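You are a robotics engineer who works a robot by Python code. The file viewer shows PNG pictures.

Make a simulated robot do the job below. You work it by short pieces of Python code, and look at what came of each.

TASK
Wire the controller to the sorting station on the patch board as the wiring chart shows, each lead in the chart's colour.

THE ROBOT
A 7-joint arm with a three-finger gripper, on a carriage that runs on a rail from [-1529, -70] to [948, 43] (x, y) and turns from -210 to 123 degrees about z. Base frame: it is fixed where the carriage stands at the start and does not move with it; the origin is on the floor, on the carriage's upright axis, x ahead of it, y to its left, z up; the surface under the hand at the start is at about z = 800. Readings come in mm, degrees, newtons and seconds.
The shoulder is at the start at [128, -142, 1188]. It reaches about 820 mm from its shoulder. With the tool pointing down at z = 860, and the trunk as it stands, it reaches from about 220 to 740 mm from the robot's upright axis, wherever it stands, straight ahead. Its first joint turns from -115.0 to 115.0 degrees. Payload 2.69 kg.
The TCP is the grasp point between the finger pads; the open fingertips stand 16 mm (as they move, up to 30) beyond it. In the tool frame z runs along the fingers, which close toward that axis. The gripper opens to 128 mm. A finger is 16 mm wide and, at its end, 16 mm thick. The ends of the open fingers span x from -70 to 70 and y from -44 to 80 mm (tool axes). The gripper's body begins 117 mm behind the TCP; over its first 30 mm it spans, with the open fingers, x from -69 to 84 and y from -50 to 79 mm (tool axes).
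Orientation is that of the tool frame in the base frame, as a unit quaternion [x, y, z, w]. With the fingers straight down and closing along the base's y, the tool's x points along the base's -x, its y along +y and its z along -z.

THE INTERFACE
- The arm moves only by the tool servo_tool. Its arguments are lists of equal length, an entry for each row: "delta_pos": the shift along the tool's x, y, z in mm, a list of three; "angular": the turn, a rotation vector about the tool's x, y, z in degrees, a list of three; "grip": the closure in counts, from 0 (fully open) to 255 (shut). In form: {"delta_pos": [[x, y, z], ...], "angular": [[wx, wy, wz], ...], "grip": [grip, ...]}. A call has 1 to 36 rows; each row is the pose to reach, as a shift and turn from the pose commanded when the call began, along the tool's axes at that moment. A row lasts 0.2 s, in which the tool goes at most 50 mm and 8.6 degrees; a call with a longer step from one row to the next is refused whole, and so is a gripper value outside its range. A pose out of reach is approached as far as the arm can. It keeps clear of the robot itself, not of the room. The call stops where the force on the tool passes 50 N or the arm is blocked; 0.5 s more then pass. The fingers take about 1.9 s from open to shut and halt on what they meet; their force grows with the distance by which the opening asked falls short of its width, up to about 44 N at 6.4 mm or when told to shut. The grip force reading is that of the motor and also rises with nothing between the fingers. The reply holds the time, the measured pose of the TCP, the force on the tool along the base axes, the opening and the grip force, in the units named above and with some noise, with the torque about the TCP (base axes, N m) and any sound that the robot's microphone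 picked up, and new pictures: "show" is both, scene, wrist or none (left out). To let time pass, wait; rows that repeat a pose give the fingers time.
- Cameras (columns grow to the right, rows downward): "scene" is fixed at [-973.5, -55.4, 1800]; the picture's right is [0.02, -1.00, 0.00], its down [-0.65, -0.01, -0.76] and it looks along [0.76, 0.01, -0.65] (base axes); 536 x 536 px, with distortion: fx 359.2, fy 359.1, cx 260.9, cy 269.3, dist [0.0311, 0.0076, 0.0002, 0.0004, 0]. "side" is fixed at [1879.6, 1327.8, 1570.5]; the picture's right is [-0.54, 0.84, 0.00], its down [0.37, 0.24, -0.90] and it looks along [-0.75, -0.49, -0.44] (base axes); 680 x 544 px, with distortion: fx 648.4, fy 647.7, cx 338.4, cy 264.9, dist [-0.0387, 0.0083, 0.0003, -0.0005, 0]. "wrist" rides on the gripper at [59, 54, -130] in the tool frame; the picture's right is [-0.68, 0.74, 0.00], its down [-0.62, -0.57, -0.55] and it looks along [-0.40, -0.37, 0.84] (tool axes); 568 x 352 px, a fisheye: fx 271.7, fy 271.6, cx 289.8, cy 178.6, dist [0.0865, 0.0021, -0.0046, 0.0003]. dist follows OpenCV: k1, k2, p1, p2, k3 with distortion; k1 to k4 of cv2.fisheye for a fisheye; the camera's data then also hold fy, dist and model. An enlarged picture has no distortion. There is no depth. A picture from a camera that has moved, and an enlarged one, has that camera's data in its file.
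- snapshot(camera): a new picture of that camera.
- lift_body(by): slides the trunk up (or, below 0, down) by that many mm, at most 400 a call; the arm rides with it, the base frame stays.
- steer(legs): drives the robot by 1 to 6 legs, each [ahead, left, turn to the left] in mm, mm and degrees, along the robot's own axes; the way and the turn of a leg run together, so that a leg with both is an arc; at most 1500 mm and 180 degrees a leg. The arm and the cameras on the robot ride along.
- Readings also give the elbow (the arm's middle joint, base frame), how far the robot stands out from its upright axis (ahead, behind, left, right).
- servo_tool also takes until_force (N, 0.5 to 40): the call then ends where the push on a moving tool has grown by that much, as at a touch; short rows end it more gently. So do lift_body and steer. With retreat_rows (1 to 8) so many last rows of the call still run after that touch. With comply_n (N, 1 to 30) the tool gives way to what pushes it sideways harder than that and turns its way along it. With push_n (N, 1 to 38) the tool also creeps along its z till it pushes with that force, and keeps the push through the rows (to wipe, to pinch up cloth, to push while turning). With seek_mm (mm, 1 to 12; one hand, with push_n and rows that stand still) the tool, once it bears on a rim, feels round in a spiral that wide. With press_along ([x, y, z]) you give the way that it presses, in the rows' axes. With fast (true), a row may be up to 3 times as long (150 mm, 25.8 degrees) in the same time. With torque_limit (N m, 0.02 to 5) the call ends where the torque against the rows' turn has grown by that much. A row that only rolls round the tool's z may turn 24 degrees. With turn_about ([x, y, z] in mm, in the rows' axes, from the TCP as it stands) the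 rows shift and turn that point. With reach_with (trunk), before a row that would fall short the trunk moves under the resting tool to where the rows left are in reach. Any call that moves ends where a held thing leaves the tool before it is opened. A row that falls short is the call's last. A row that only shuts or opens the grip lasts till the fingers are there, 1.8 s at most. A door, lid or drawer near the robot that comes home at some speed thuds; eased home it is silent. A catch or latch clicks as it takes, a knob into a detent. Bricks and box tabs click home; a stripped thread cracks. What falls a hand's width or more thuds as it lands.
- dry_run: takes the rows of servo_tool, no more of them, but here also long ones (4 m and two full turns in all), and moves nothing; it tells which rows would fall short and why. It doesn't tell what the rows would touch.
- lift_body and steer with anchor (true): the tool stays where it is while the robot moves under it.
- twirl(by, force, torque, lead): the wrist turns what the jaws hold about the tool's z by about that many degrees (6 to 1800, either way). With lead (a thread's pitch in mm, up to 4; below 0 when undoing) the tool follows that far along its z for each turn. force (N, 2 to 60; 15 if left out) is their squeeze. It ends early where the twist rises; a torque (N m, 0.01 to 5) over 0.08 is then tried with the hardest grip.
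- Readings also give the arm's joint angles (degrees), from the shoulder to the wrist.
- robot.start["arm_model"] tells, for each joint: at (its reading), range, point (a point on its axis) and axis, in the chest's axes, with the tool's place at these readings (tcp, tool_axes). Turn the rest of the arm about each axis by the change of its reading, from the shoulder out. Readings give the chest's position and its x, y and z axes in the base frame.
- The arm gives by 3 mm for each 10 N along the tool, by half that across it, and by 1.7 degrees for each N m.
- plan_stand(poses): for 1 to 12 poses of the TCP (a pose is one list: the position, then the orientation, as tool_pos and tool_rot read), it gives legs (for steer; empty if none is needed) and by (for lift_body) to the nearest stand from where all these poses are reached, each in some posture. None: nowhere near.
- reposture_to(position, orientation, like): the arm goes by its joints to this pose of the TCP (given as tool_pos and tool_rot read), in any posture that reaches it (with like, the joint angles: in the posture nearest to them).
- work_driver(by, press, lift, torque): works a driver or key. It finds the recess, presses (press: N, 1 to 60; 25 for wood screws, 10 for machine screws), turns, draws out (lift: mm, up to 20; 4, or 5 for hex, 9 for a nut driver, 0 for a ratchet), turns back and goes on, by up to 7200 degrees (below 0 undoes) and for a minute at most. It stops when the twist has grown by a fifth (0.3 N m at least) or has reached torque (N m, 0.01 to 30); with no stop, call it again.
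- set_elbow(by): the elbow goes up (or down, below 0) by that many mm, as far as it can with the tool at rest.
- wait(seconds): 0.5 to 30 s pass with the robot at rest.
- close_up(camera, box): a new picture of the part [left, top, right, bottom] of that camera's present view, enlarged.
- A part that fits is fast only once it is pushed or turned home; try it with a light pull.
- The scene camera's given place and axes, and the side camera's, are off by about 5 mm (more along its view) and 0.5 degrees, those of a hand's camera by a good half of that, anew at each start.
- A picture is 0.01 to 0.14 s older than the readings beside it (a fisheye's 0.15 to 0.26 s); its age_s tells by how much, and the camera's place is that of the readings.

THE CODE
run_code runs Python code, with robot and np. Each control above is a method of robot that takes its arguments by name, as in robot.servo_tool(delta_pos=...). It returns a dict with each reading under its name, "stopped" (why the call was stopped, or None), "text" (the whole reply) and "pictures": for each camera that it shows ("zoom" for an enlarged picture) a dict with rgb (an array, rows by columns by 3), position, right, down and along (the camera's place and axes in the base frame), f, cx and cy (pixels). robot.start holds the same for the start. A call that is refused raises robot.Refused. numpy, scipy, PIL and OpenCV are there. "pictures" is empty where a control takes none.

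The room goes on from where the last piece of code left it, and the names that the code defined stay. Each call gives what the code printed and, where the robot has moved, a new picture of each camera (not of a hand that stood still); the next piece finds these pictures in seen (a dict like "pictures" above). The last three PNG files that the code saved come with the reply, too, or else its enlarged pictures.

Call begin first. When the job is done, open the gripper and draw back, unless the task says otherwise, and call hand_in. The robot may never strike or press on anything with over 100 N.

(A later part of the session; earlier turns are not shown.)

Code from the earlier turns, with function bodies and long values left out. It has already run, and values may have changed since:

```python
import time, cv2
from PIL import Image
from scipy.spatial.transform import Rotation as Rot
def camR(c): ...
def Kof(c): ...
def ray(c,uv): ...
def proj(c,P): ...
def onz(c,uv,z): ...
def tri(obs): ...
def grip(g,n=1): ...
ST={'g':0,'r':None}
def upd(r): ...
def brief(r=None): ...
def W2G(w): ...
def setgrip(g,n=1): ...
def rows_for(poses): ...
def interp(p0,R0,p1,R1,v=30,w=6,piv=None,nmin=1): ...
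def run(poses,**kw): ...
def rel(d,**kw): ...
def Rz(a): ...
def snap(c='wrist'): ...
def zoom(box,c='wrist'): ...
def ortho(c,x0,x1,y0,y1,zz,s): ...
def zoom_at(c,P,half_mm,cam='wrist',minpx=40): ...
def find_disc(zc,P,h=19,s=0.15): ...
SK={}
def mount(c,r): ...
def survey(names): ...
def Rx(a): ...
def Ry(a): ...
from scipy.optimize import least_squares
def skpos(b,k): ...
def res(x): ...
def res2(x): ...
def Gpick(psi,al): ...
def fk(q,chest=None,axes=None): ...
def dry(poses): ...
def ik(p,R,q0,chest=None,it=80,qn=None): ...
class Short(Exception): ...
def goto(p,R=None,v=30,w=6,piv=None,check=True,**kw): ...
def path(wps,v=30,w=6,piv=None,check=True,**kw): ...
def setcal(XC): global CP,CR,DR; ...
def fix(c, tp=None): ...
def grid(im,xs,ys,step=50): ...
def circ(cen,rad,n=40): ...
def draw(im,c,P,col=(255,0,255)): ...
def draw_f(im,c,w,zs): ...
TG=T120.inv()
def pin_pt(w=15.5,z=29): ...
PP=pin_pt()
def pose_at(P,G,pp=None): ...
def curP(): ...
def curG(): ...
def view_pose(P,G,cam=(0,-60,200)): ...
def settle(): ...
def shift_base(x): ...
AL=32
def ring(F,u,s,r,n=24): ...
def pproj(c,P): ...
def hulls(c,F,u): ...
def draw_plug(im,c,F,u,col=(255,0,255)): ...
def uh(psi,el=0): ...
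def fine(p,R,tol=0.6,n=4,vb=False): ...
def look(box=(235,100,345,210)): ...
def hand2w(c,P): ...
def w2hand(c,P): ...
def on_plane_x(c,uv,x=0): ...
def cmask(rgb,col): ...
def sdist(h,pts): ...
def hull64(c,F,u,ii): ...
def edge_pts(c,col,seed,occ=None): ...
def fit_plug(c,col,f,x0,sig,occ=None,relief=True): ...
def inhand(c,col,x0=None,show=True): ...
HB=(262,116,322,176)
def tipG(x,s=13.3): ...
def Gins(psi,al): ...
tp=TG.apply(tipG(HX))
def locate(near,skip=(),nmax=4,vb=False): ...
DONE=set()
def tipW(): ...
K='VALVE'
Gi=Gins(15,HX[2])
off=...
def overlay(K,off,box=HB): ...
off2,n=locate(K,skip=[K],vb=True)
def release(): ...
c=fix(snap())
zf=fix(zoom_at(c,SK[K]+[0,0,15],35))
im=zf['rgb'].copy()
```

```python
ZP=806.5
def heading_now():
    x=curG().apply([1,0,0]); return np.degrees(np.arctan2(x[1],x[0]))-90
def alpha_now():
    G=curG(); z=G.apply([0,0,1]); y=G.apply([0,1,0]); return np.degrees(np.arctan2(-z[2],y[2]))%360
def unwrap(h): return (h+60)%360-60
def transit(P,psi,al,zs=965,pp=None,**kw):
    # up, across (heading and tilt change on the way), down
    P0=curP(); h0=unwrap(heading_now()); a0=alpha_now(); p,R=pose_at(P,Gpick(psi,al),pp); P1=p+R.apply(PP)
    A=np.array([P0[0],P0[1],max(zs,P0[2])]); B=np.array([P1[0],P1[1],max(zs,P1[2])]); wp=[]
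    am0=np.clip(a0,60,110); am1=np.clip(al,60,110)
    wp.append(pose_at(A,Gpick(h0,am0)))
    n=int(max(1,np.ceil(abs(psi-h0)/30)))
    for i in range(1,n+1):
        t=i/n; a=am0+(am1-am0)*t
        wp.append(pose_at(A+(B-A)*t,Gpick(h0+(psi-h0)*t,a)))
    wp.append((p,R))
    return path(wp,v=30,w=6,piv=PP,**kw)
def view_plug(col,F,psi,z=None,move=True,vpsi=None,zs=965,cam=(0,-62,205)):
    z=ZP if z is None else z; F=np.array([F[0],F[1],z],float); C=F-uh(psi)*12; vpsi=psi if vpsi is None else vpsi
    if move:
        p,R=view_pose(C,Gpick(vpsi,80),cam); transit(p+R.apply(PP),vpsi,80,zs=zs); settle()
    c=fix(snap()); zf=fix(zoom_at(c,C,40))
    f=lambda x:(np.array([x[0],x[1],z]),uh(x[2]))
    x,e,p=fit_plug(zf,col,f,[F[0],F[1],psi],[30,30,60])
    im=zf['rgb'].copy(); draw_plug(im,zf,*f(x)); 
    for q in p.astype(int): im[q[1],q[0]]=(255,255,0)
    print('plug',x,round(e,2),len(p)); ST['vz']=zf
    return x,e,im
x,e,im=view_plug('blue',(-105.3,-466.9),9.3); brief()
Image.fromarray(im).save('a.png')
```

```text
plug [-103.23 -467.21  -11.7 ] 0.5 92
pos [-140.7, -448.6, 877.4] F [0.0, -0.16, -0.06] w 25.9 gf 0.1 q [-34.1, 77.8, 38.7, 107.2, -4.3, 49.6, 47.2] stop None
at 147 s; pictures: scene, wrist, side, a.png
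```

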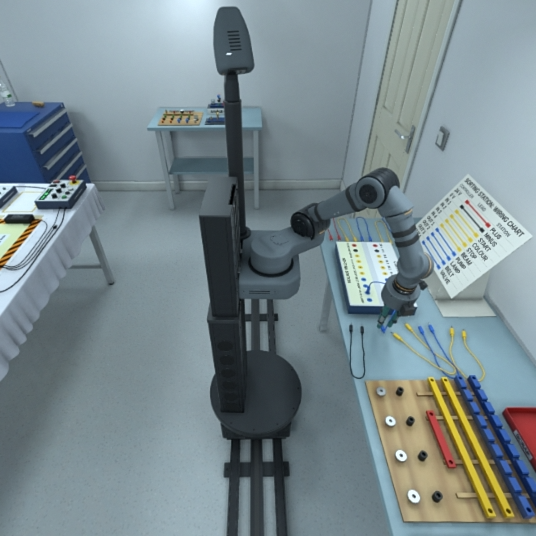

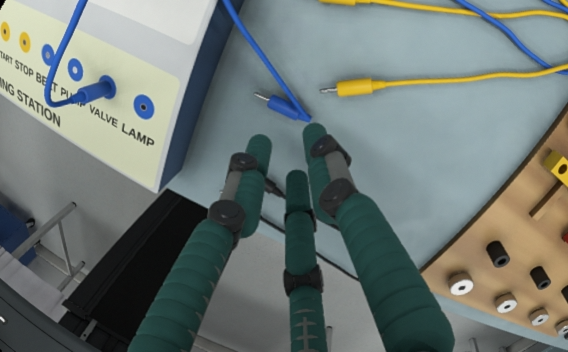

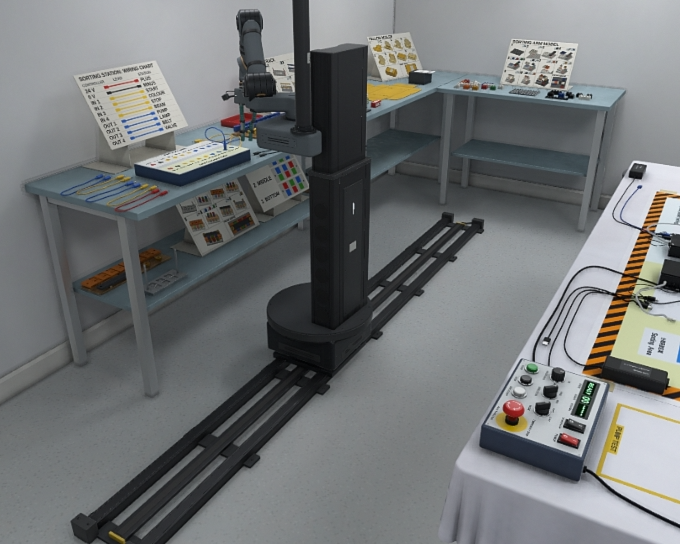

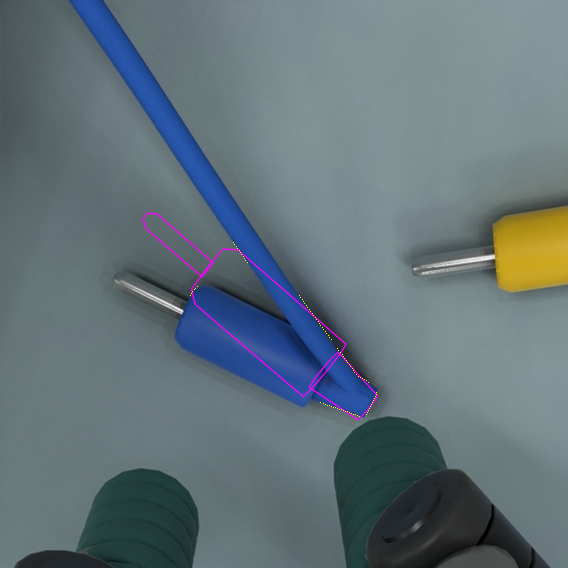

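```python
def coarse(c,col,C,psi,z,half=45,dpsi=180,s=0.5):
    o,xs,ys=ortho(c,C[0]-half,C[0]+half,C[1]-half,C[1]+half,z,s); m=cmask(o,col).astype(np.float32)
    if col=='black': m[o.sum(2)==0]=0
    gr=cmask(o,'green'); m=m*2-1; m[gr]=0
    n=int(26/s); X,Y=np.meshgrid(np.arange(-n,n+1)*s,-np.arange(-n,n+1)*s); best=(-1e9,)
    for h in np.arange(psi-dpsi,psi+dpsi+0.1,4):
        u=uh(h); a=X*u[0]+Y*u[1]-13; b=np.abs(-X*u[1]+Y*u[0])
        pos=((a<0)&(a>-26)&(b<5.9))|((a<=-26)&(a>-36)&(b<3.9+(a+26)*0.12))
        neg=(a<8)&(a>-34)&(b<9)&~pos
        sc=cv2.filter2D(m,-1,pos.astype(np.float32)-0.7*neg,borderType=cv2.BORDER_CONSTANT)
        XX,YY=np.meshgrid(xs,ys); sc=sc*s*s-0.06*((XX-C[0])**2+(YY-C[1])**2)
        j,i=np.unravel_index(sc.argmax(),sc.shape)
        if sc[j,i]>best[0]: best=(sc[j,i],xs[i]+13*u[0],ys[j]+13*u[1],h)
    return np.array(best[1:]),best[0]
def fit_plug(c,col,f,x0,sig,occ=None,relief=True,sched=((9,2.0),(3,0.6),(1.0,0.2))):
    F,u=f(np.array(x0,float)); seed=np.zeros(c['rgb'].shape[:2],np.uint8); cv2.fillConvexPoly(seed,hull64(c,F,u,(3,4,5)).astype(np.int32),1)
    pts=edge_pts(c,col,seed,occ); mmpx=np.linalg.norm(F-c['position'])/c['f']; x=np.array(x0,float)
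    def dd(x,p):
        F,u=f(x); d=sdist(hull64(c,F,u,(3,4,5)),p)
        if relief: d=np.minimum(d,sdist(hull64(c,F,u,(6,7)),p))
        return (d+0.5)*mmpx
    for thr,fs in sched:
        p=pts[np.abs(dd(x,pts))<thr][::2]
        s=least_squares(lambda y:np.r_[dd(y,p),(y-x0)/np.array(sig)],x,loss='soft_l1',f_scale=fs); x=s.x
    return x,float(np.std(dd(x,p))),p
def view_plug(col,F,psi,z=None,move=True,vpsi=None,zs=965,cam=(0,-62,205),dpsi=70):
    z=ZP if z is None else z; F=np.array([F[0],F[1],z],float); C=F-uh(psi)*12; vpsi=psi if vpsi is None else vpsi
    if move:
        p,R=view_pose(C,Gpick(vpsi,80),cam); transit(p+R.apply(PP),vpsi,80,zs=zs); settle()
    c=fix(snap()); zf=fix(zoom_at(c,C,45))
    x0,sc=coarse(zf,col,C,psi,z,dpsi=dpsi)
    f=lambda x:(np.array([x[0],x[1],z]),uh(x[2]))
    x,e,p=fit_plug(zf,col,f,x0,[10,10,30],sched=((2,0.5),(0.8,0.2)))
    im=zf['rgb'].copy(); draw_plug(im,zf,*f(x)); 
    for q in p.astype(int): im[q[1],q[0]]=(255,255,0)
    print('plug',x,'score',round(sc),'err',round(e,2),len(p)); ST['vz']=zf
    return x,e,im
x,e,im=view_plug('blue',(-105.3,-466.9),9.3,move=False)
Image.fromarray(np.hstack([im[:536],zoom([345,270,435,360],'scene')['rgb'][:536],zoom([190,110,290,190],'side')['rgb'][:536]])).save('a.png')
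```

```text
plug [-102.86 -458.81    3.17] score 544 err 0.15 171
at 147 s; pictures: a.png
```

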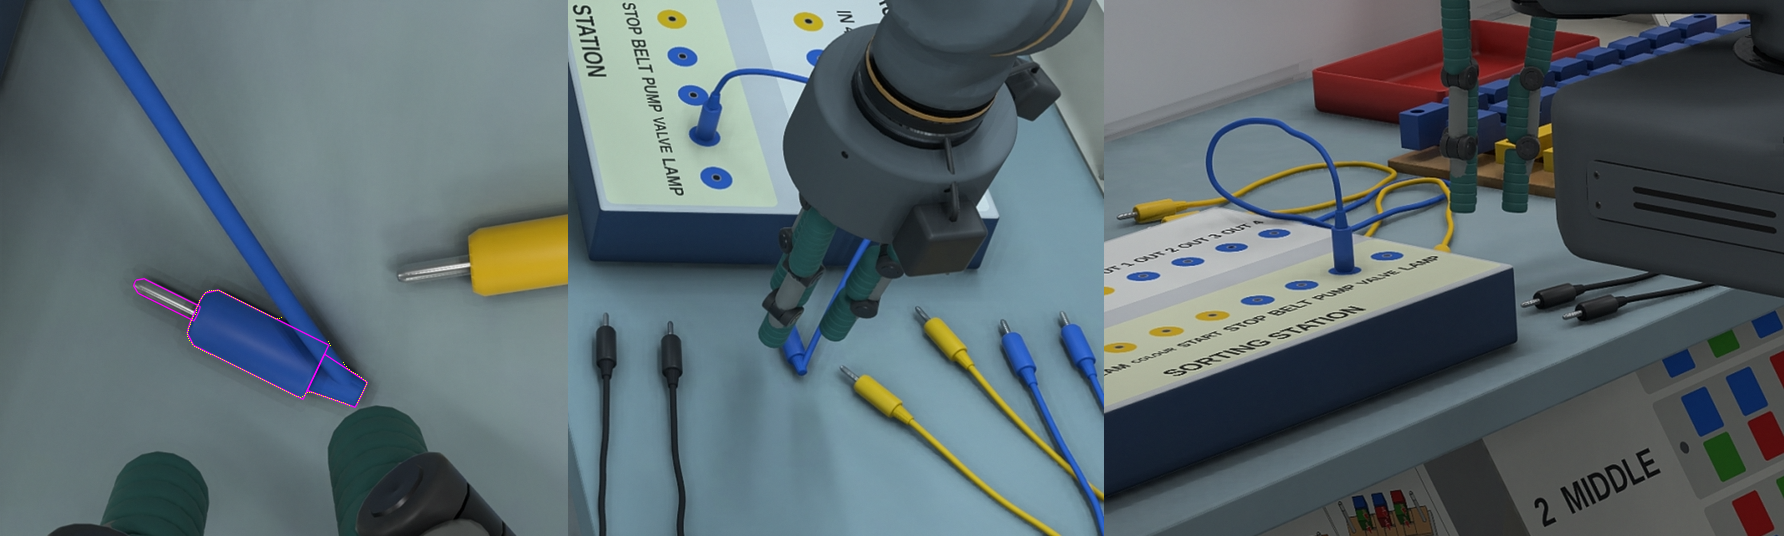

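```python
def pinchW(pp): return ST['p']+ST['R'].apply(pp)
def descend_on(x,s=-19,w0=26,z=None,al=None,h0=45,dy=0):
    z=ZP if z is None else z; al=AL if al is None else al
    u=uh(x[2]); P=np.array([x[0],x[1],z])+u*s+np.cross([0,0,1],u)*dy; G=Gpick(x[2],al); pp=pin_pt(w0)
    if abs(ST['r']['grip_width']-w0)>1.5: setgrip(W2G(w0),2)
    path([pose_at(P+[0,0,h0],G,pp)],piv=PP,v=20); settle()
    for h in (30,20,13):
        goto(*pose_at(P+[0,0,h],G,pp),v=5); settle()
    e=pinchW(pp)-P
    goto(ST['p']+[-e[0]*0.7,-e[1]*0.7,-e[2]-5],v=1.5,until_force=3); settle()
    e=pinchW(pp)-P; print('touch at',e,ST['r']['mean force'],bool(ST['r']['stopped']))
    return e
def close_lift(col,lift=15):
    rel([0,0,-1.0],v=1); setgrip(W2G(20),2); setgrip(W2G(12.5),2); settle(); w1=ST['r']['grip_width']
    rel([0,0,lift],v=4); setgrip(W2G(7),2); settle(); print('w',w1,ST['r']['grip_width'],'gf',ST['r']['grip_force'])
    x,e,im=inhand(look(HB),col); print('inhand',x,round(e,2)); return x,im
e=descend_on(x); im0=look()['rgb']
Image.fromarray(np.hstack([im0[:536],zoom([345,270,435,360],'scene')['rgb'][:536]])).save('a.png')
```

```text
STOPPED stopped in row 11: the force on the tool changed by as much as was asked; the commanded pose now lies on the row's line, as far along as the tool got
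touch at [0.46 0.4  0.45] [-0.17, 0.14, 0.49] False
at 158 s; pictures: scene, wrist, side, a.png
```

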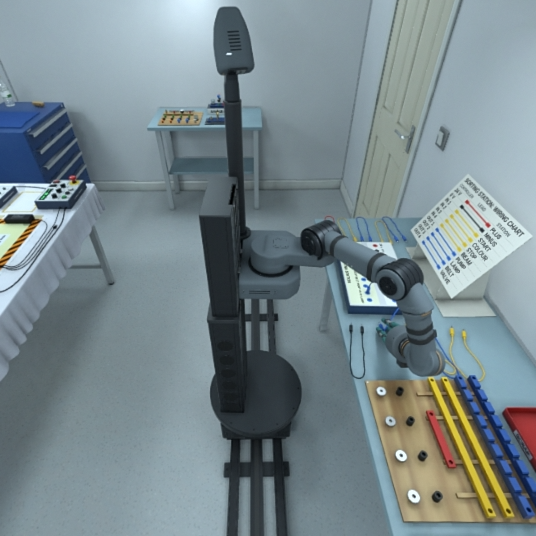

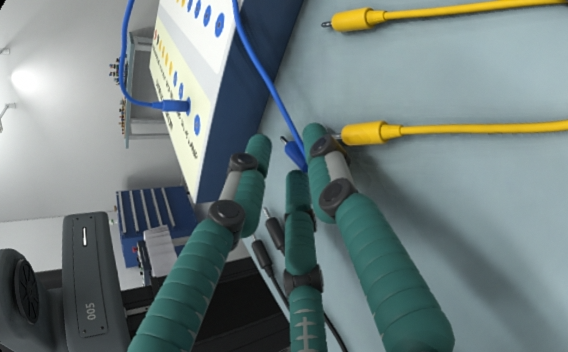

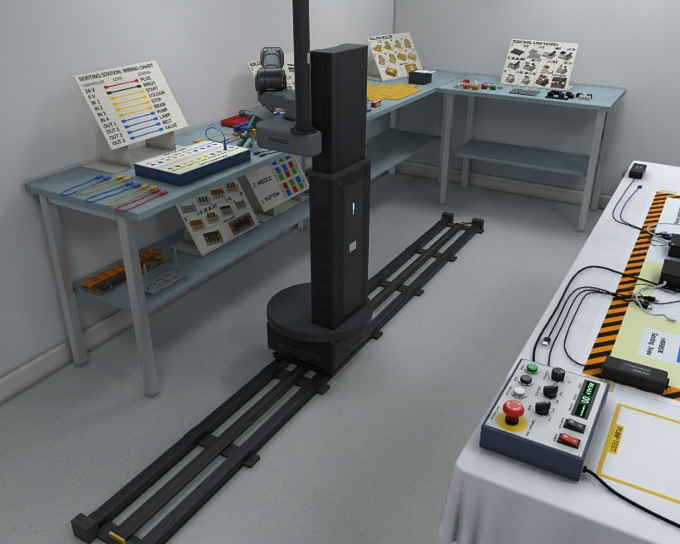

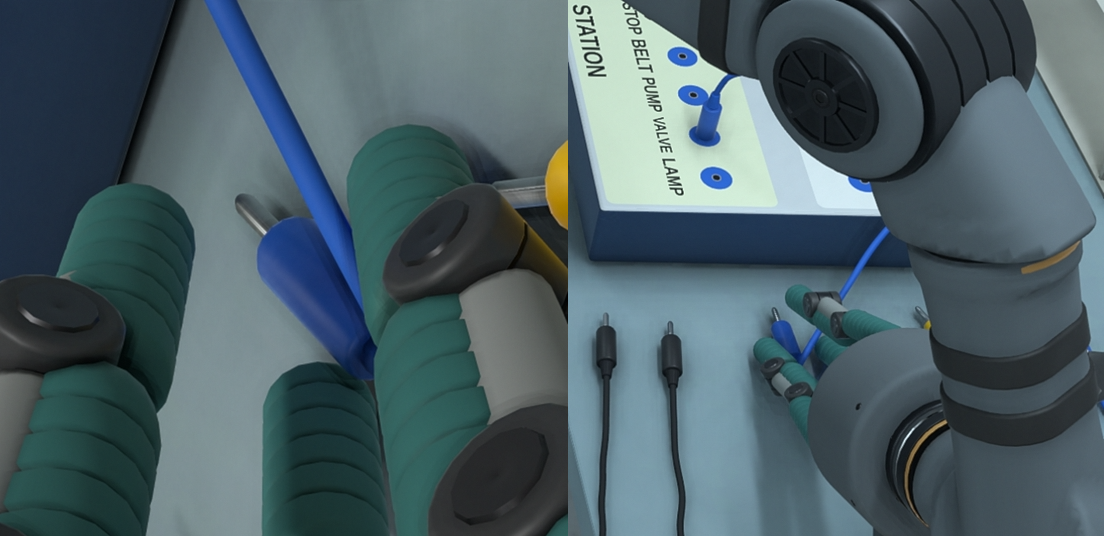

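```python
HX,im=close_lift('blue')
Image.fromarray(np.hstack([im[:536],look()['rgb'][:536],zoom([365,300,425,360],'scene')['rgb'][:536]])).save('a.png')
```

```text
w 15.3 14.3 gf 32.7
inhand [ 4.33 59.21 26.89] 0.29
at 164 s; pictures: scene, wrist, side, a.png
```

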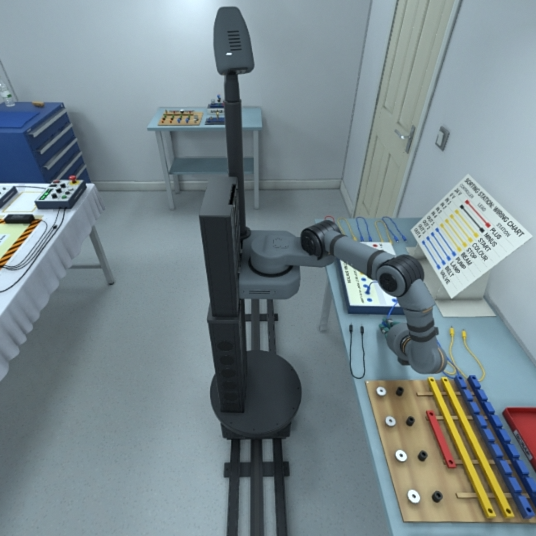

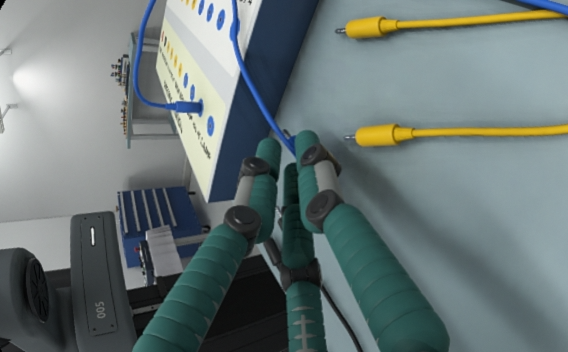

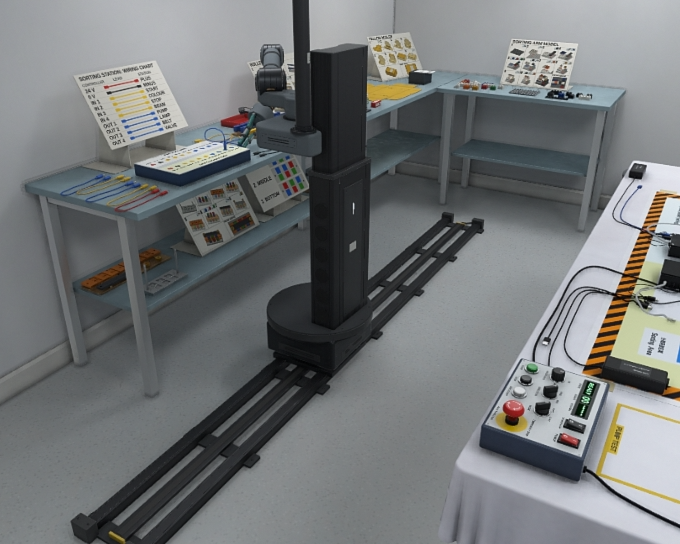

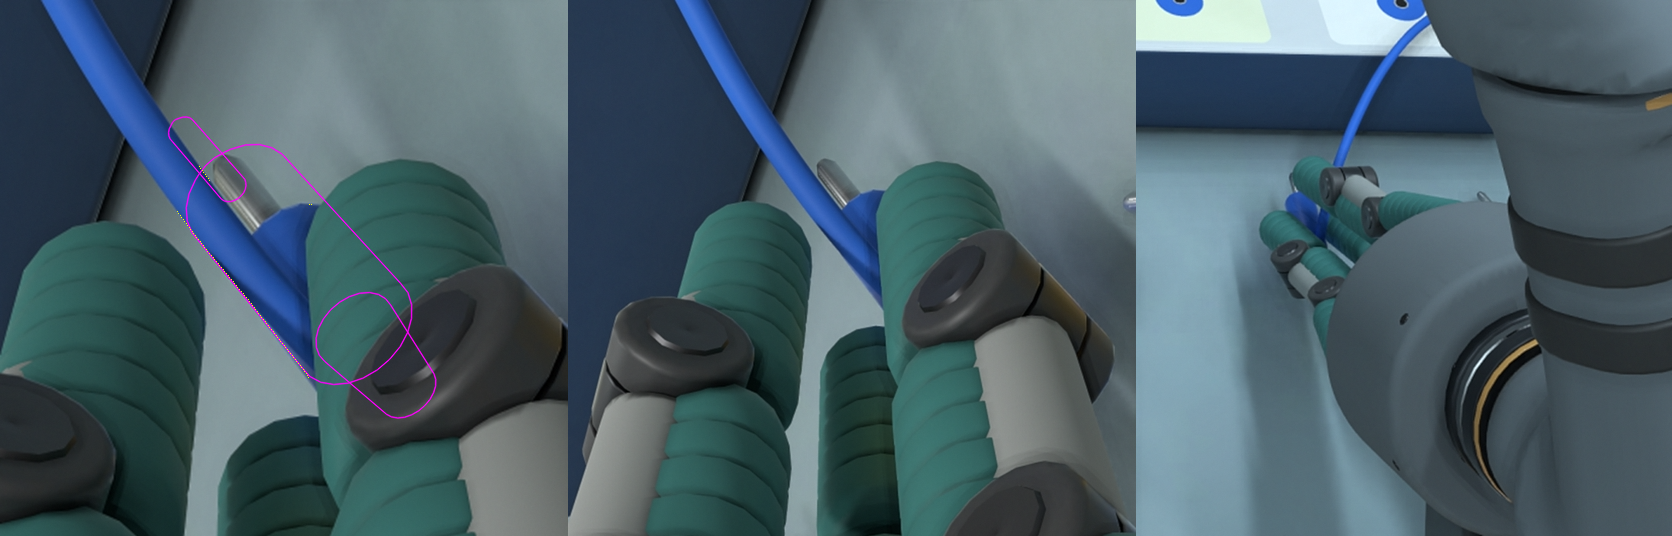

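```python
P=curP()
path([pose_at([P[0]-5,P[1],845],Gpick(3,60)),pose_at([P[0]-10,P[1],858],Gpick(3,115))],piv=PP,v=10,w=4); settle(); brief()
zf=look(HB)
Image.fromarray(np.hstack([zf['rgb'][:536],zoom([350,275,430,355],'scene')['rgb'][:536],zoom([215,110,285,166],'side')['rgb'][:536]])).save('a.png')
```

```text
pos [-110.3, -458.7, 882.6] F [0.2, 0.17, 0.1] w 14.3 gf 32.1 q [-70.3, 89.4, 40.4, 109.7, -59.6, 35.4, 132.9] stop None
at 169 s; pictures: scene, wrist, side, a.png
```

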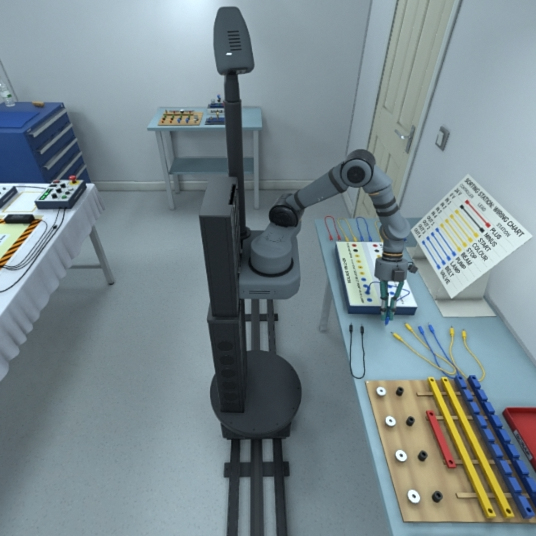

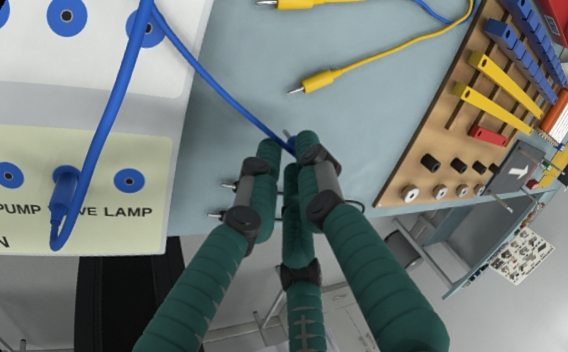

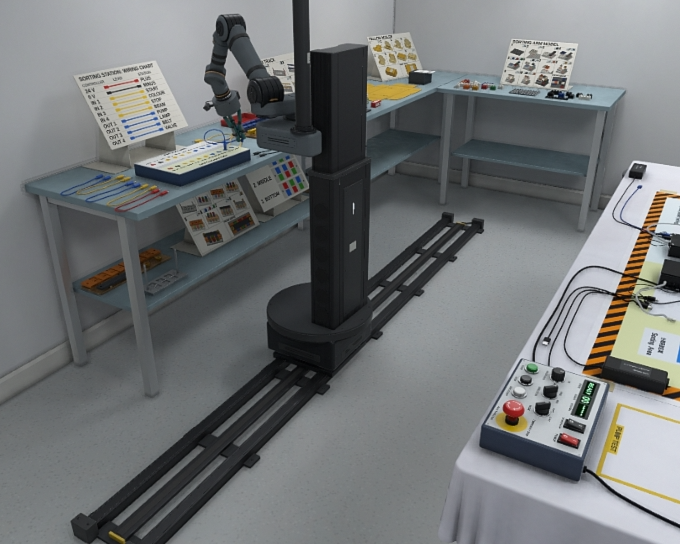

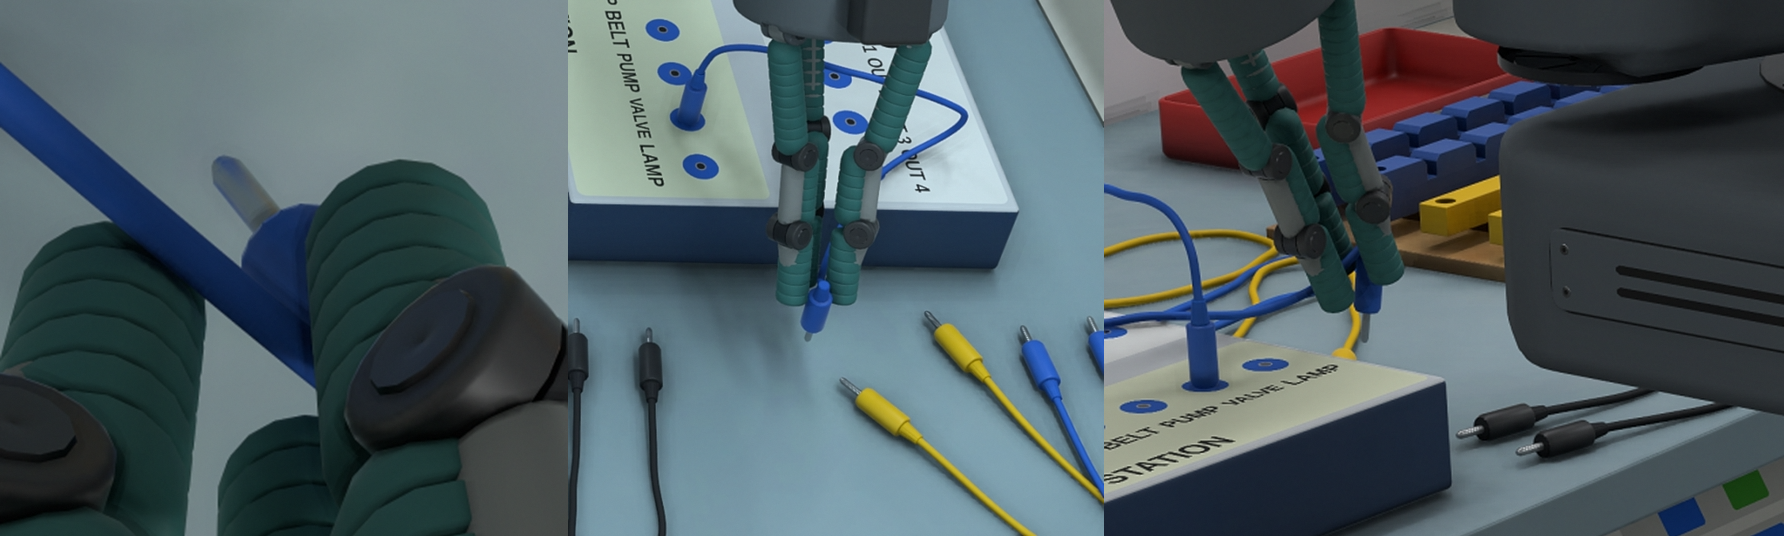

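```python
def inhand(c,col,x0=None,tip=None,mask=None,sched=((4,1.0),(2,0.4),(0.8,0.2))):
    Gc=c['tR']*TG
    f=lambda x:(c['tp']+Gc.apply([0,x[0],x[1]]),Gc.apply([0,np.sin(np.radians(x[2])),np.cos(np.radians(x[2]))]))
    x0=np.array([0.6,44,AL] if x0 is None else x0,float); occ=np.zeros(c['rgb'].shape[:2],np.uint8)
    if mask is not None: cv2.fillPoly(occ,[np.array(mask,np.int32)],1)
    if tip is not None:
        T=on_plane_x(c,tip); x0[:2]=T[1:]-12.3*np.array([np.sin(np.radians(x0[2])),np.cos(np.radians(x0[2]))])
    seed=np.zeros_like(occ); cv2.fillConvexPoly(seed,hull64(c,*f(x0),(3,4,5)).astype(np.int32),1)
    pts=edge_pts(c,col,seed,occ); mm=190/c['f']; x=x0.copy()
    dd=lambda x,p:(sdist(hull64(c,*f(x),(3,4,5)),p)+0.5)*mm
    def tr(x):
        if tip is None: return []
        F,u=f(x); return (pproj(c,F+12.3*u)-tip)*mm*8
    for thr,fs in sched:
        p=pts[np.abs(dd(x,pts))<thr][::2] if pts is not None else np.zeros((0,2))
        x=least_squares(lambda y:np.r_[dd(y,p),tr(y),(y-x0)/np.array([5,5,5])],x,loss='soft_l1',f_scale=fs).x
    im=c['rgb'].copy(); draw_plug(im,c,*f(x))
    for q in p.astype(int): im[q[1],q[0]]=(255,255,0)
    return x,float(np.std(dd(x,p))),im
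x,e,im=inhand(zf,'blue',tip=(224,167),mask=[(0,50),(330,330),(330,420),(0,150)]); print(x,e)
zs=zoom([372,305,402,335],'scene'); zd=zoom([230,130,255,155],'side')
Image.fromarray(np.hstack([im[:536],zs['rgb'][:536],zd['rgb'][:536]])).save('a.png')
```

```text
[-1.25 49.89 31.24] 0.1305273061712129
at 169 s; pictures: a.png
```

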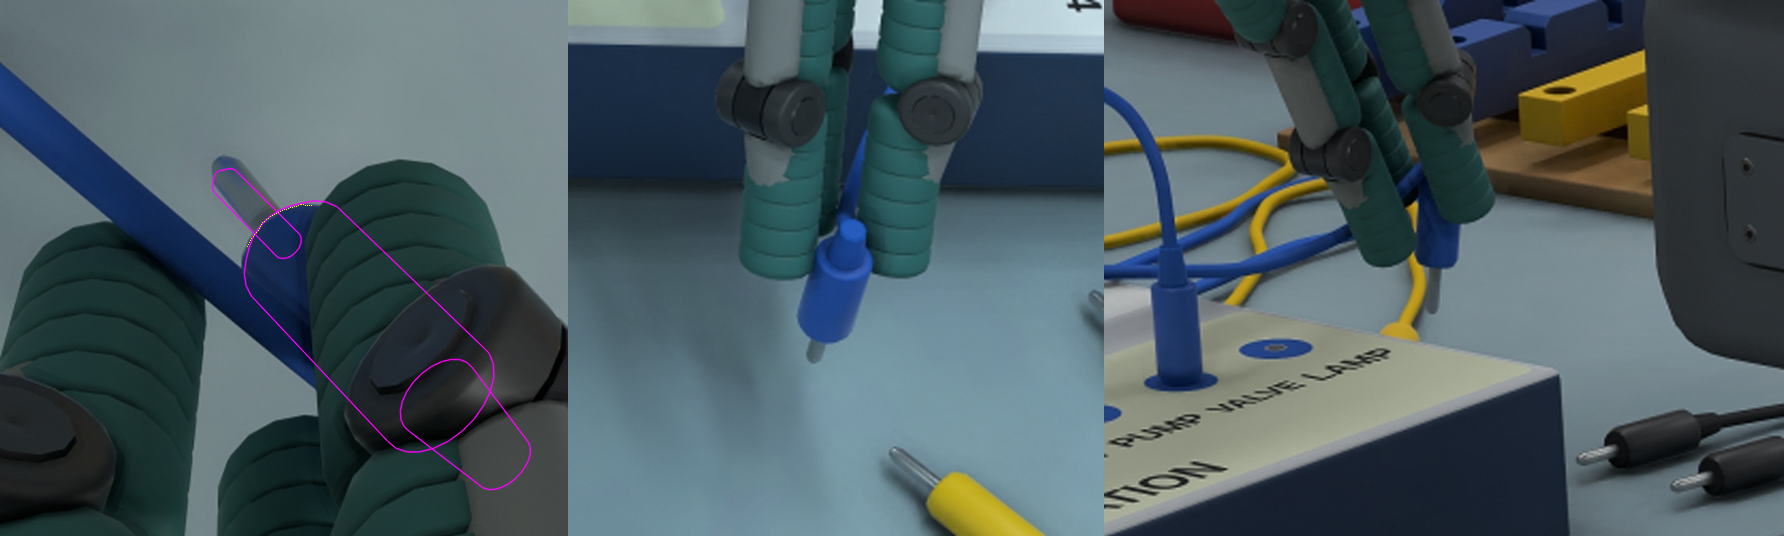

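```python
FC={}
def find_disc2(zc,P,h=24,s=0.25):
    im,xs,ys=ortho(zc,P[0]-h,P[0]+h,P[1]-h,P[1]+h,P[2],s)
    g=cv2.GaussianBlur(im.min(axis=2).astype(np.float32),(0,0),1.0); m=(g<(np.percentile(g,80)+np.percentile(g,7))/2).astype(np.uint8)
    cs,_=cv2.findContours(m,cv2.RETR_EXTERNAL,cv2.CHAIN_APPROX_NONE); best=None
    for k in cs:
        if len(k)<100: continue
        k=k[:,0].astype(float); sol=np.linalg.lstsq(np.c_[2*k,np.ones(len(k))],(k**2).sum(1),rcond=None)[0]
        rr=np.sqrt(sol[2]+sol[0]**2+sol[1]**2); res=np.std(np.linalg.norm(k-sol[:2],axis=1))*s
        if 8<rr*s<11.5 and res<0.6: best=np.array([xs[0]+sol[0]*s,ys[0]-sol[1]*s,P[2]])
    return best
for cam in ('scene','side'):
    c=snap(cam); ob=[]
    for k in ['24V','PLUS','IN1','BEAM','IN3','START','STOP','BELT','OUT1','LAMP','OUT4']:
        zc=zoom_at(c,SK[k],60,cam,minpx=50); P=find_disc2(zc,SK[k])
        if P is not None: d=P-c['position']; ob.append((k,camR(c)@d/np.linalg.norm(d),P-SK[k]))
    print(cam,[(o[0],o[2][:2].round(1).tolist()) for o in ob])
    R0=Rot.from_matrix(camR(c).T)
    def rr(x):
        o=[]
        for k,d,_ in ob:
            v=(R0*Rot.from_rotvec(x[3:]*1e-3)).inv().apply(SK[k]-c['position']-x[:3]); o+=list((v-d*(v@d))/0.3)
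        return np.r_[o,x[:3]/6,x[3:]/9]
    s=least_squares(rr,np.zeros(6)); print(s.x,np.std(s.fun[:-6])*0.3); FC[cam]=s.x
def fixf(c,cam):
    c=dict(c); M=(Rot.from_matrix(camR(c).T)*Rot.from_rotvec(FC[cam][3:]*1e-3)).as_matrix(); c['right'],c['down'],c['along']=M.T; c['position']=c['position']+FC[cam][:3]; return c
zsf,zdf=fixf(zs,'scene'),fixf(zd,'side')
T,e=tri([(zsf,(814-568,359)),(zdf,(1433-1104,309))]); print('tip',T,e,w2hand(zf,T))
T2,e=tri([(zsf,(814-568,359)),(zf,(224,167))]); print('tip',T2,e,w2hand(zf,T2))
Image.new('RGB',(8,8)).save('n.png')
```

```text
scene [('START', [-8.4, -15.8]), ('STOP', [-8.4, -15.5]), ('BELT', [-8.7, -15.2]), ('LAMP', [-9.1, -14.2])]
[ 7.61  1.96 -0.04  0.02 -8.87 -2.03] 0.07788982676597885
side [('24V', [-14.9, -12.7]), ('PLUS', [-14.5, -11.4]), ('IN1', [-15.4, -12.5]), ('BEAM', [-15.0, -11.3]), ('IN3', [-15.5, -12.1]), ('START', [-15.5, -11.2]), ('STOP', [-15.7, -11.1]), ('BELT', [-15.8, -11.0]), ('LAMP', [-16.4, -10.8])]
[ 1.8  -1.84 -2.29 -0.75  0.21 -2.06] 0.04522411552168575
tip [-130.04 -461.61  830.38] [0.01, 0.01] [-2.32  3.82 55.72]
tip [-128.5  -462.21  828.68] [0.13, 0.13] [-3.02  5.89 56.64]
at 169 s; pictures: n.png
```

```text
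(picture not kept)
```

```python
def dirG(a,b):
    a,b=np.radians([a,b]); return np.array([np.sin(b),np.sin(a)*np.cos(b),np.cos(a)*np.cos(b)])
def fit3(col,X0,off=np.zeros(3),tip=None,mask=None,cams=('scene','side'),sched=((2.5,0.6),(1.3,0.3),(0.7,0.2))):
    # X: front-face centre in the hand frame (3), tilt, yaw
    X0=np.array(X0,float); cw=look(HB); Gc=cw['tR']*TG
    f=lambda x:(cw['tp']+Gc.apply(x[:3]),Gc.apply(dirG(x[3],x[4])))
    F,u=f(X0); V=[cw]
    for cam in cams:
        c=fixf(snap(cam),cam); z=fixf(zoom_at(c,F-u*10-off,45,cam,minpx=30),cam); z['position']=z['position']+off; V.append(z)
    PT=[]
    for i,c in enumerate(V):
        occ=np.zeros(c['rgb'].shape[:2],np.uint8)
        if i==0 and mask is not None: cv2.fillPoly(occ,[np.array(mask,np.int32)],1)
        seed=np.zeros_like(occ); cv2.fillConvexPoly(seed,hull64(c,F,u,(3,4,5)).astype(np.int32),1)
        p=edge_pts(c,col,seed,occ); PT.append(np.zeros((0,2)) if p is None else p)
    def dd(x,i,p):
        if len(p)==0: return np.zeros(0)
        F,u=f(x); c=V[i]; d=np.minimum(sdist(hull64(c,F,u,(3,4,5)),p),sdist(hull64(c,F,u,(6,7)),p))
        return (d+0.5)*((F-c['position'])@c['along'])/c['f']
    def pri(x):
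        u=dirG(x[3],x[4]); o=[(x[0]+u[0]*(28-x[2])/u[2])/0.7*0.5,(x[3]-AL)/8*0.5,x[4]/5*0.5]+list((x[:3]-X0[:3])/10)
        if tip is not None:
            F,u=f(x); o+=list((pproj(cw,F+12.3*u)-tip)*190/cw['f']*8)
        return o
    x=X0.copy()
    for thr,fs in sched:
        P=[p[np.abs(dd(x,i,p))<thr][::2] for i,p in enumerate(PT)]
        x=least_squares(lambda y:np.r_[np.concatenate([dd(y,i,p)*(1 if i==0 else 0.6) for i,p in enumerate(P)]),pri(y)],x,loss='soft_l1',f_scale=fs).x
    ims=[]
    for i,c in enumerate(V):
        im=c['rgb'].copy(); draw_plug(im,c,*f(x))
        for q in P[i].astype(int): im[q[1],q[0]]=(255,255,0)
        H,W=im.shape[:2]; m=pproj(c,f(x)[0]); i0=int(np.clip(m[0]-190,0,W-380)); j0=int(np.clip(m[1]-190,0,H-380)); ims.append(im[j0:j0+380,i0:i0+380])
    print('fit3',x,[len(p) for p in P],[round(float(np.std(dd(x,i,p))),2) if len(p) else None for i,p in enumerate(P)])
    return x,np.hstack(ims)
def tipT(X): return TG.apply(X[:3]+13.3*dirG(X[3],X[4]))
def Gfor(X,psi):
    G=Gins(psi,X[3]); u=G.apply(dirG(X[3],X[4])); a=np.cross(u,[0,0,-1.]); n=np.linalg.norm(a)
    return (Rot.from_rotvec(a/n*np.arcsin(n))*G) if n>1e-6 else G
X=np.array([-1.6,-1.5,45.5,29,-4]); K='OUT4'; PSI=15
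tp=tipT(X); P=curP()
path([pose_at([P[0],P[1],925],Gpick(3,115)),pose_at(SK[K]+[0,0,40],Gfor(X,PSI),tp),pose_at(SK[K]+[0,0,22],Gfor(X,PSI),tp)],v=15,w=4,piv=PP); settle(); brief()
off,n=locate(K,vb=True); X,im=fit3('blue',X,off); Image.fromarray(im).save('a.png')
```

```text
pos [-2.2, -509.3, 923.8] F [0.2, -0.02, -0.08] w 14.3 gf 31.8 q [-71.6, 70.4, 38.6, 102.9, -57.7, 51.5, 125.9] stop None
loc ['OUT4', 'LAMP', 'BELT', 'STOP'] [ 0.23 -0.97 -0.11] res 0.13
fit3 [-2.12 -0.94 45.32 29.23 -1.73] [65, 79, 26] [0.24, 0.35, 0.44]
at 173 s; pictures: scene, wrist, side, a.png
```

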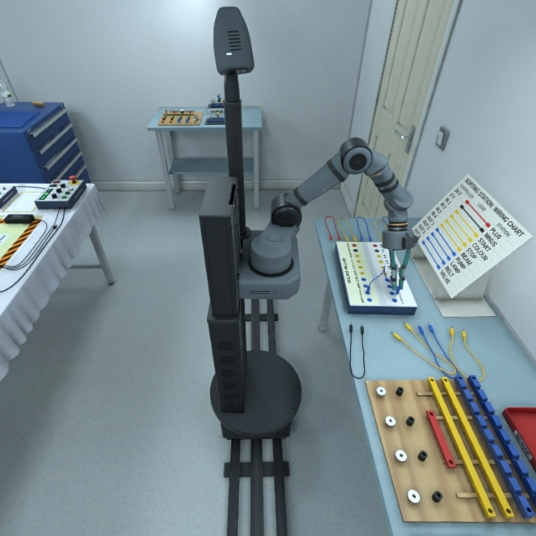

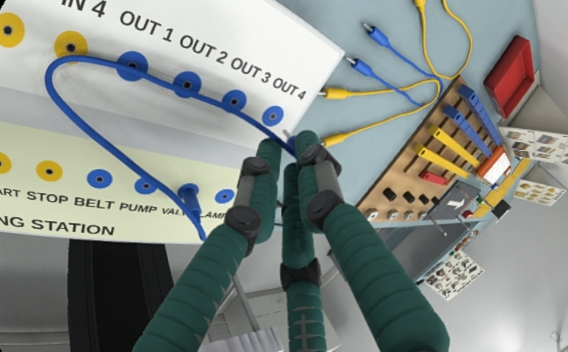

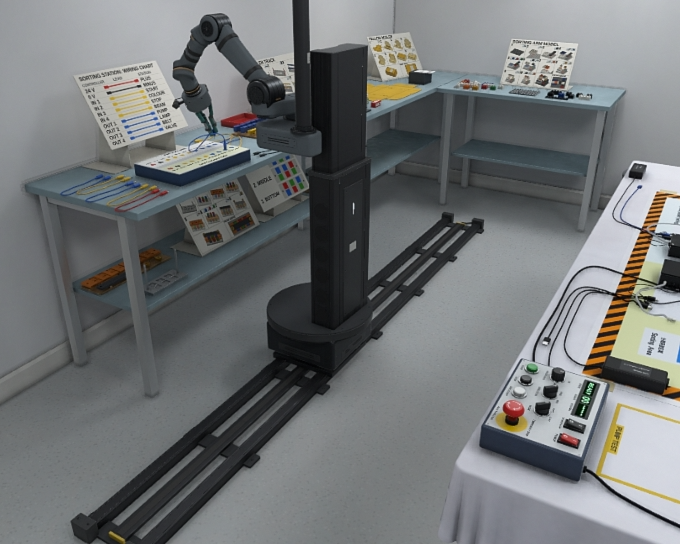

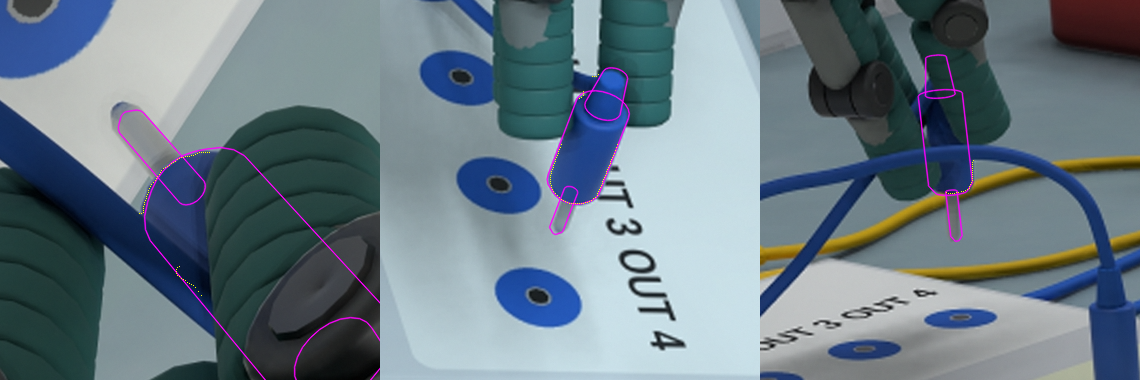

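```python
X,im=fit3('blue',X,off,tip=(223,165),mask=[(0,50),(330,330),(330,420),(0,150)])
def approach(K,X,psi,hs=(14,8,3.5)):
    global tp,off
    tp=tipT(X); G=Gfor(X,psi)
    for h in hs:
        goto(*pose_at(SK[K]+off+[0,0,h],G,tp),v=5); settle()
        o,n=locate(K)
        if n>=2: off=o
        print('h',h,tipW()-SK[K]-off,n,ST['r']['mean force'])
def trio(K,half=28):
    ims=[]; t=tipW()-off
    im=overlay(K,off); ims.append(im[60:440,40:420])
    for cam in ('scene','side'):
        c=fixf(snap(cam),cam); z=fixf(zoom_at(c,SK[K]+[0,0,12],half*1.6,cam,minpx=20),cam); im=z['rgb'].copy()
        draw(im,z,np.array([t,[t[0],t[1],SK[K][2]]]),(255,0,0)); H,W=im.shape[:2]; ims.append(im[H//2-190:H//2+190,W//2-190:W//2+190])
    return np.hstack(ims)
approach(K,X,PSI); Image.fromarray(np.vstack([im,trio(K)])).save('a.png')
```

```text
fit3 [-2.41 -0.64 45.01 34.35 -6.  ] [37, 84, 28] [0.18, 0.23, 0.38]
h 14 [ 0.9  -0.82 13.98] 3 [0.21, 0.07, -0.17]
h 8 [0.12 1.56 8.52] 2 [-0.36, -0.04, -0.29]
h 3.5 [ 0.51 -0.83  3.58] 2 [-0.04, 0.18, -0.09]
at 177 s; pictures: scene, wrist, side, a.png
```

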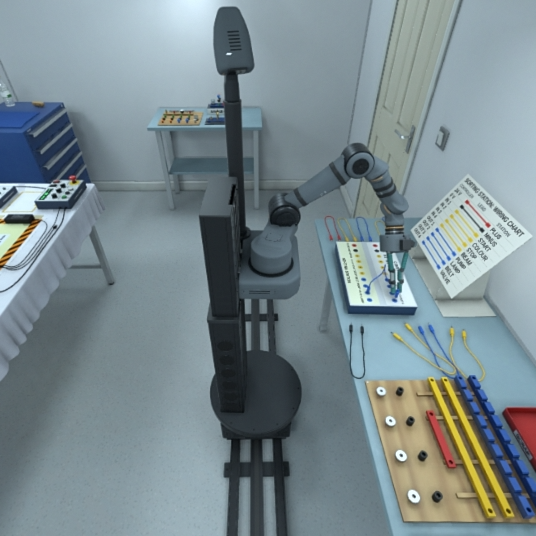

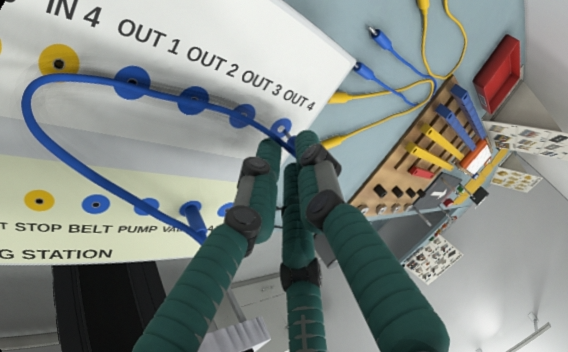

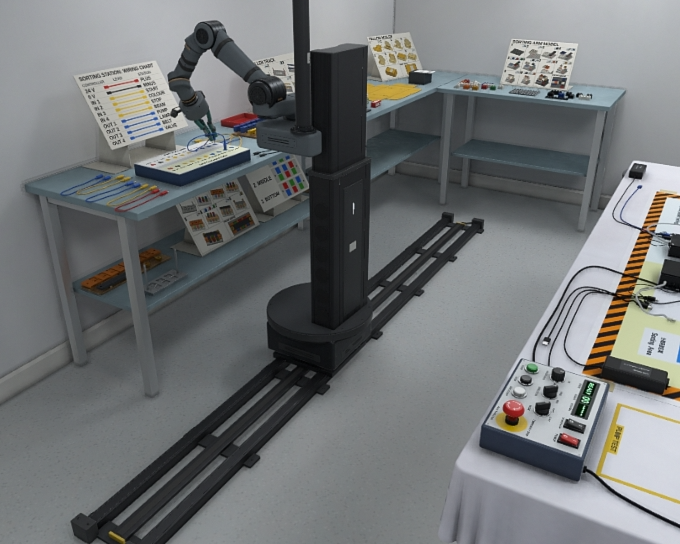

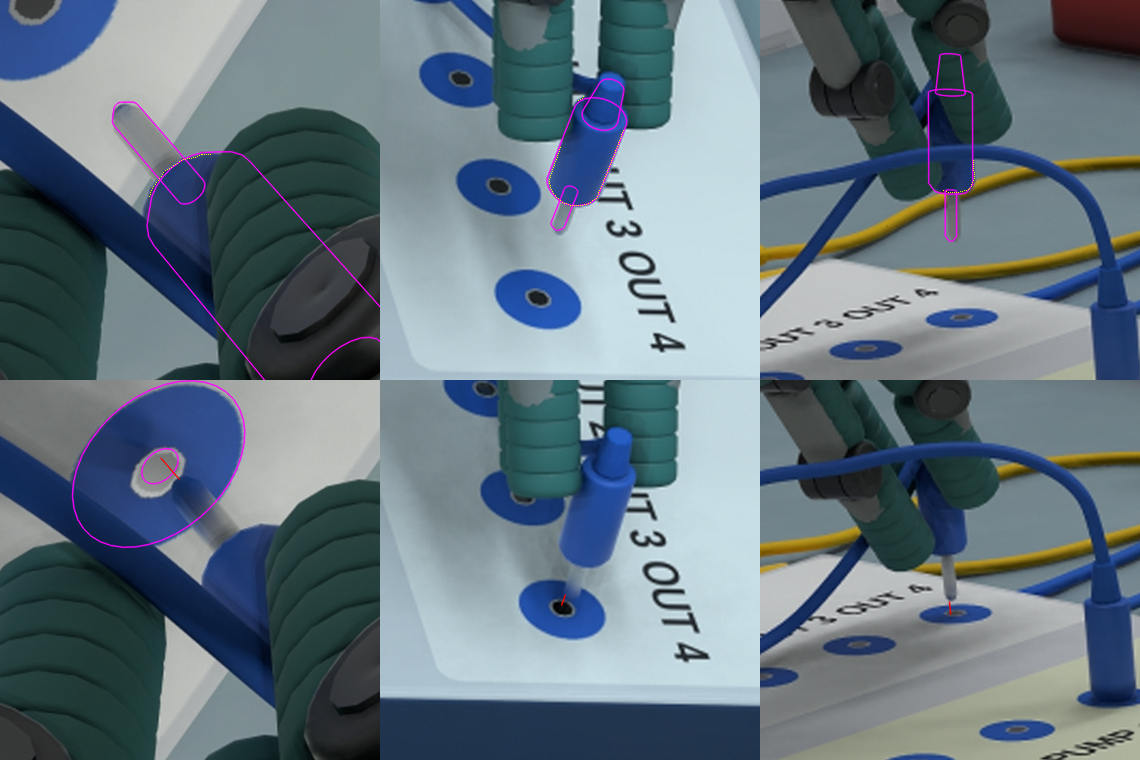

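```python
def retilt(X,a=None,b=None):
    T=X[:3]+13.3*dirG(X[3],X[4]); X=X.copy()
    if a is not None: X[3]=a
    if b is not None: X[4]=b
    X[:3]=T-13.3*dirG(X[3],X[4]); return X
def push_in(K,X,psi,gain=0.6):
    global off
    e=tipW()-SK[K]-off
    r=goto(ST['p']+[-e[0]*gain,-e[1]*gain,-e[2]-4.5],v=0.8,until_force=5); settle(); e=tipW()-SK[K]-off
    print('entry',e,ST['r']['mean force'])
    if e[2]>-2.5: return False
    r=rel([0,0,-9.3-e[2]-4.5-7],v=1.0,until_force=15); settle(); e=tipW()-SK[K]-off; print('push',e,ST['r']['mean force'])
    for i in range(4):
        if ST['r']['mean force'][2]>16: break
        rel([0,0,-2],v=0.7); settle(); e=tipW()-SK[K]-off; print(' more',e,ST['r']['mean force'],ST['r']['ft_torque'])
        if e[2]<-17: break
    o,n=locate(K,skip=[K])
    if n>=2: off=o
    e=tipW()-SK[K]-off; print('seated depth',e,n); return e[2]<-12.5
X=retilt(X,a=29.5); approach(K,X,PSI,hs=(2.5,))
ok=push_in(K,X,PSI); print(ok); Image.fromarray(trio(K)).save('a.png')
```

```text
h 2.5 [-0.25 -0.03  2.43] 2 [0.08, 0.07, -0.07]
STOPPED stopped in row 8: the force on the tool changed by as much as was asked; the commanded pose now lies on the row's line, as far along as the tool got
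entry [-0.25 -0.16  0.09] [0.42, -0.09, 0.15]
False
at 181 s; pictures: scene, wrist, side, a.png
```

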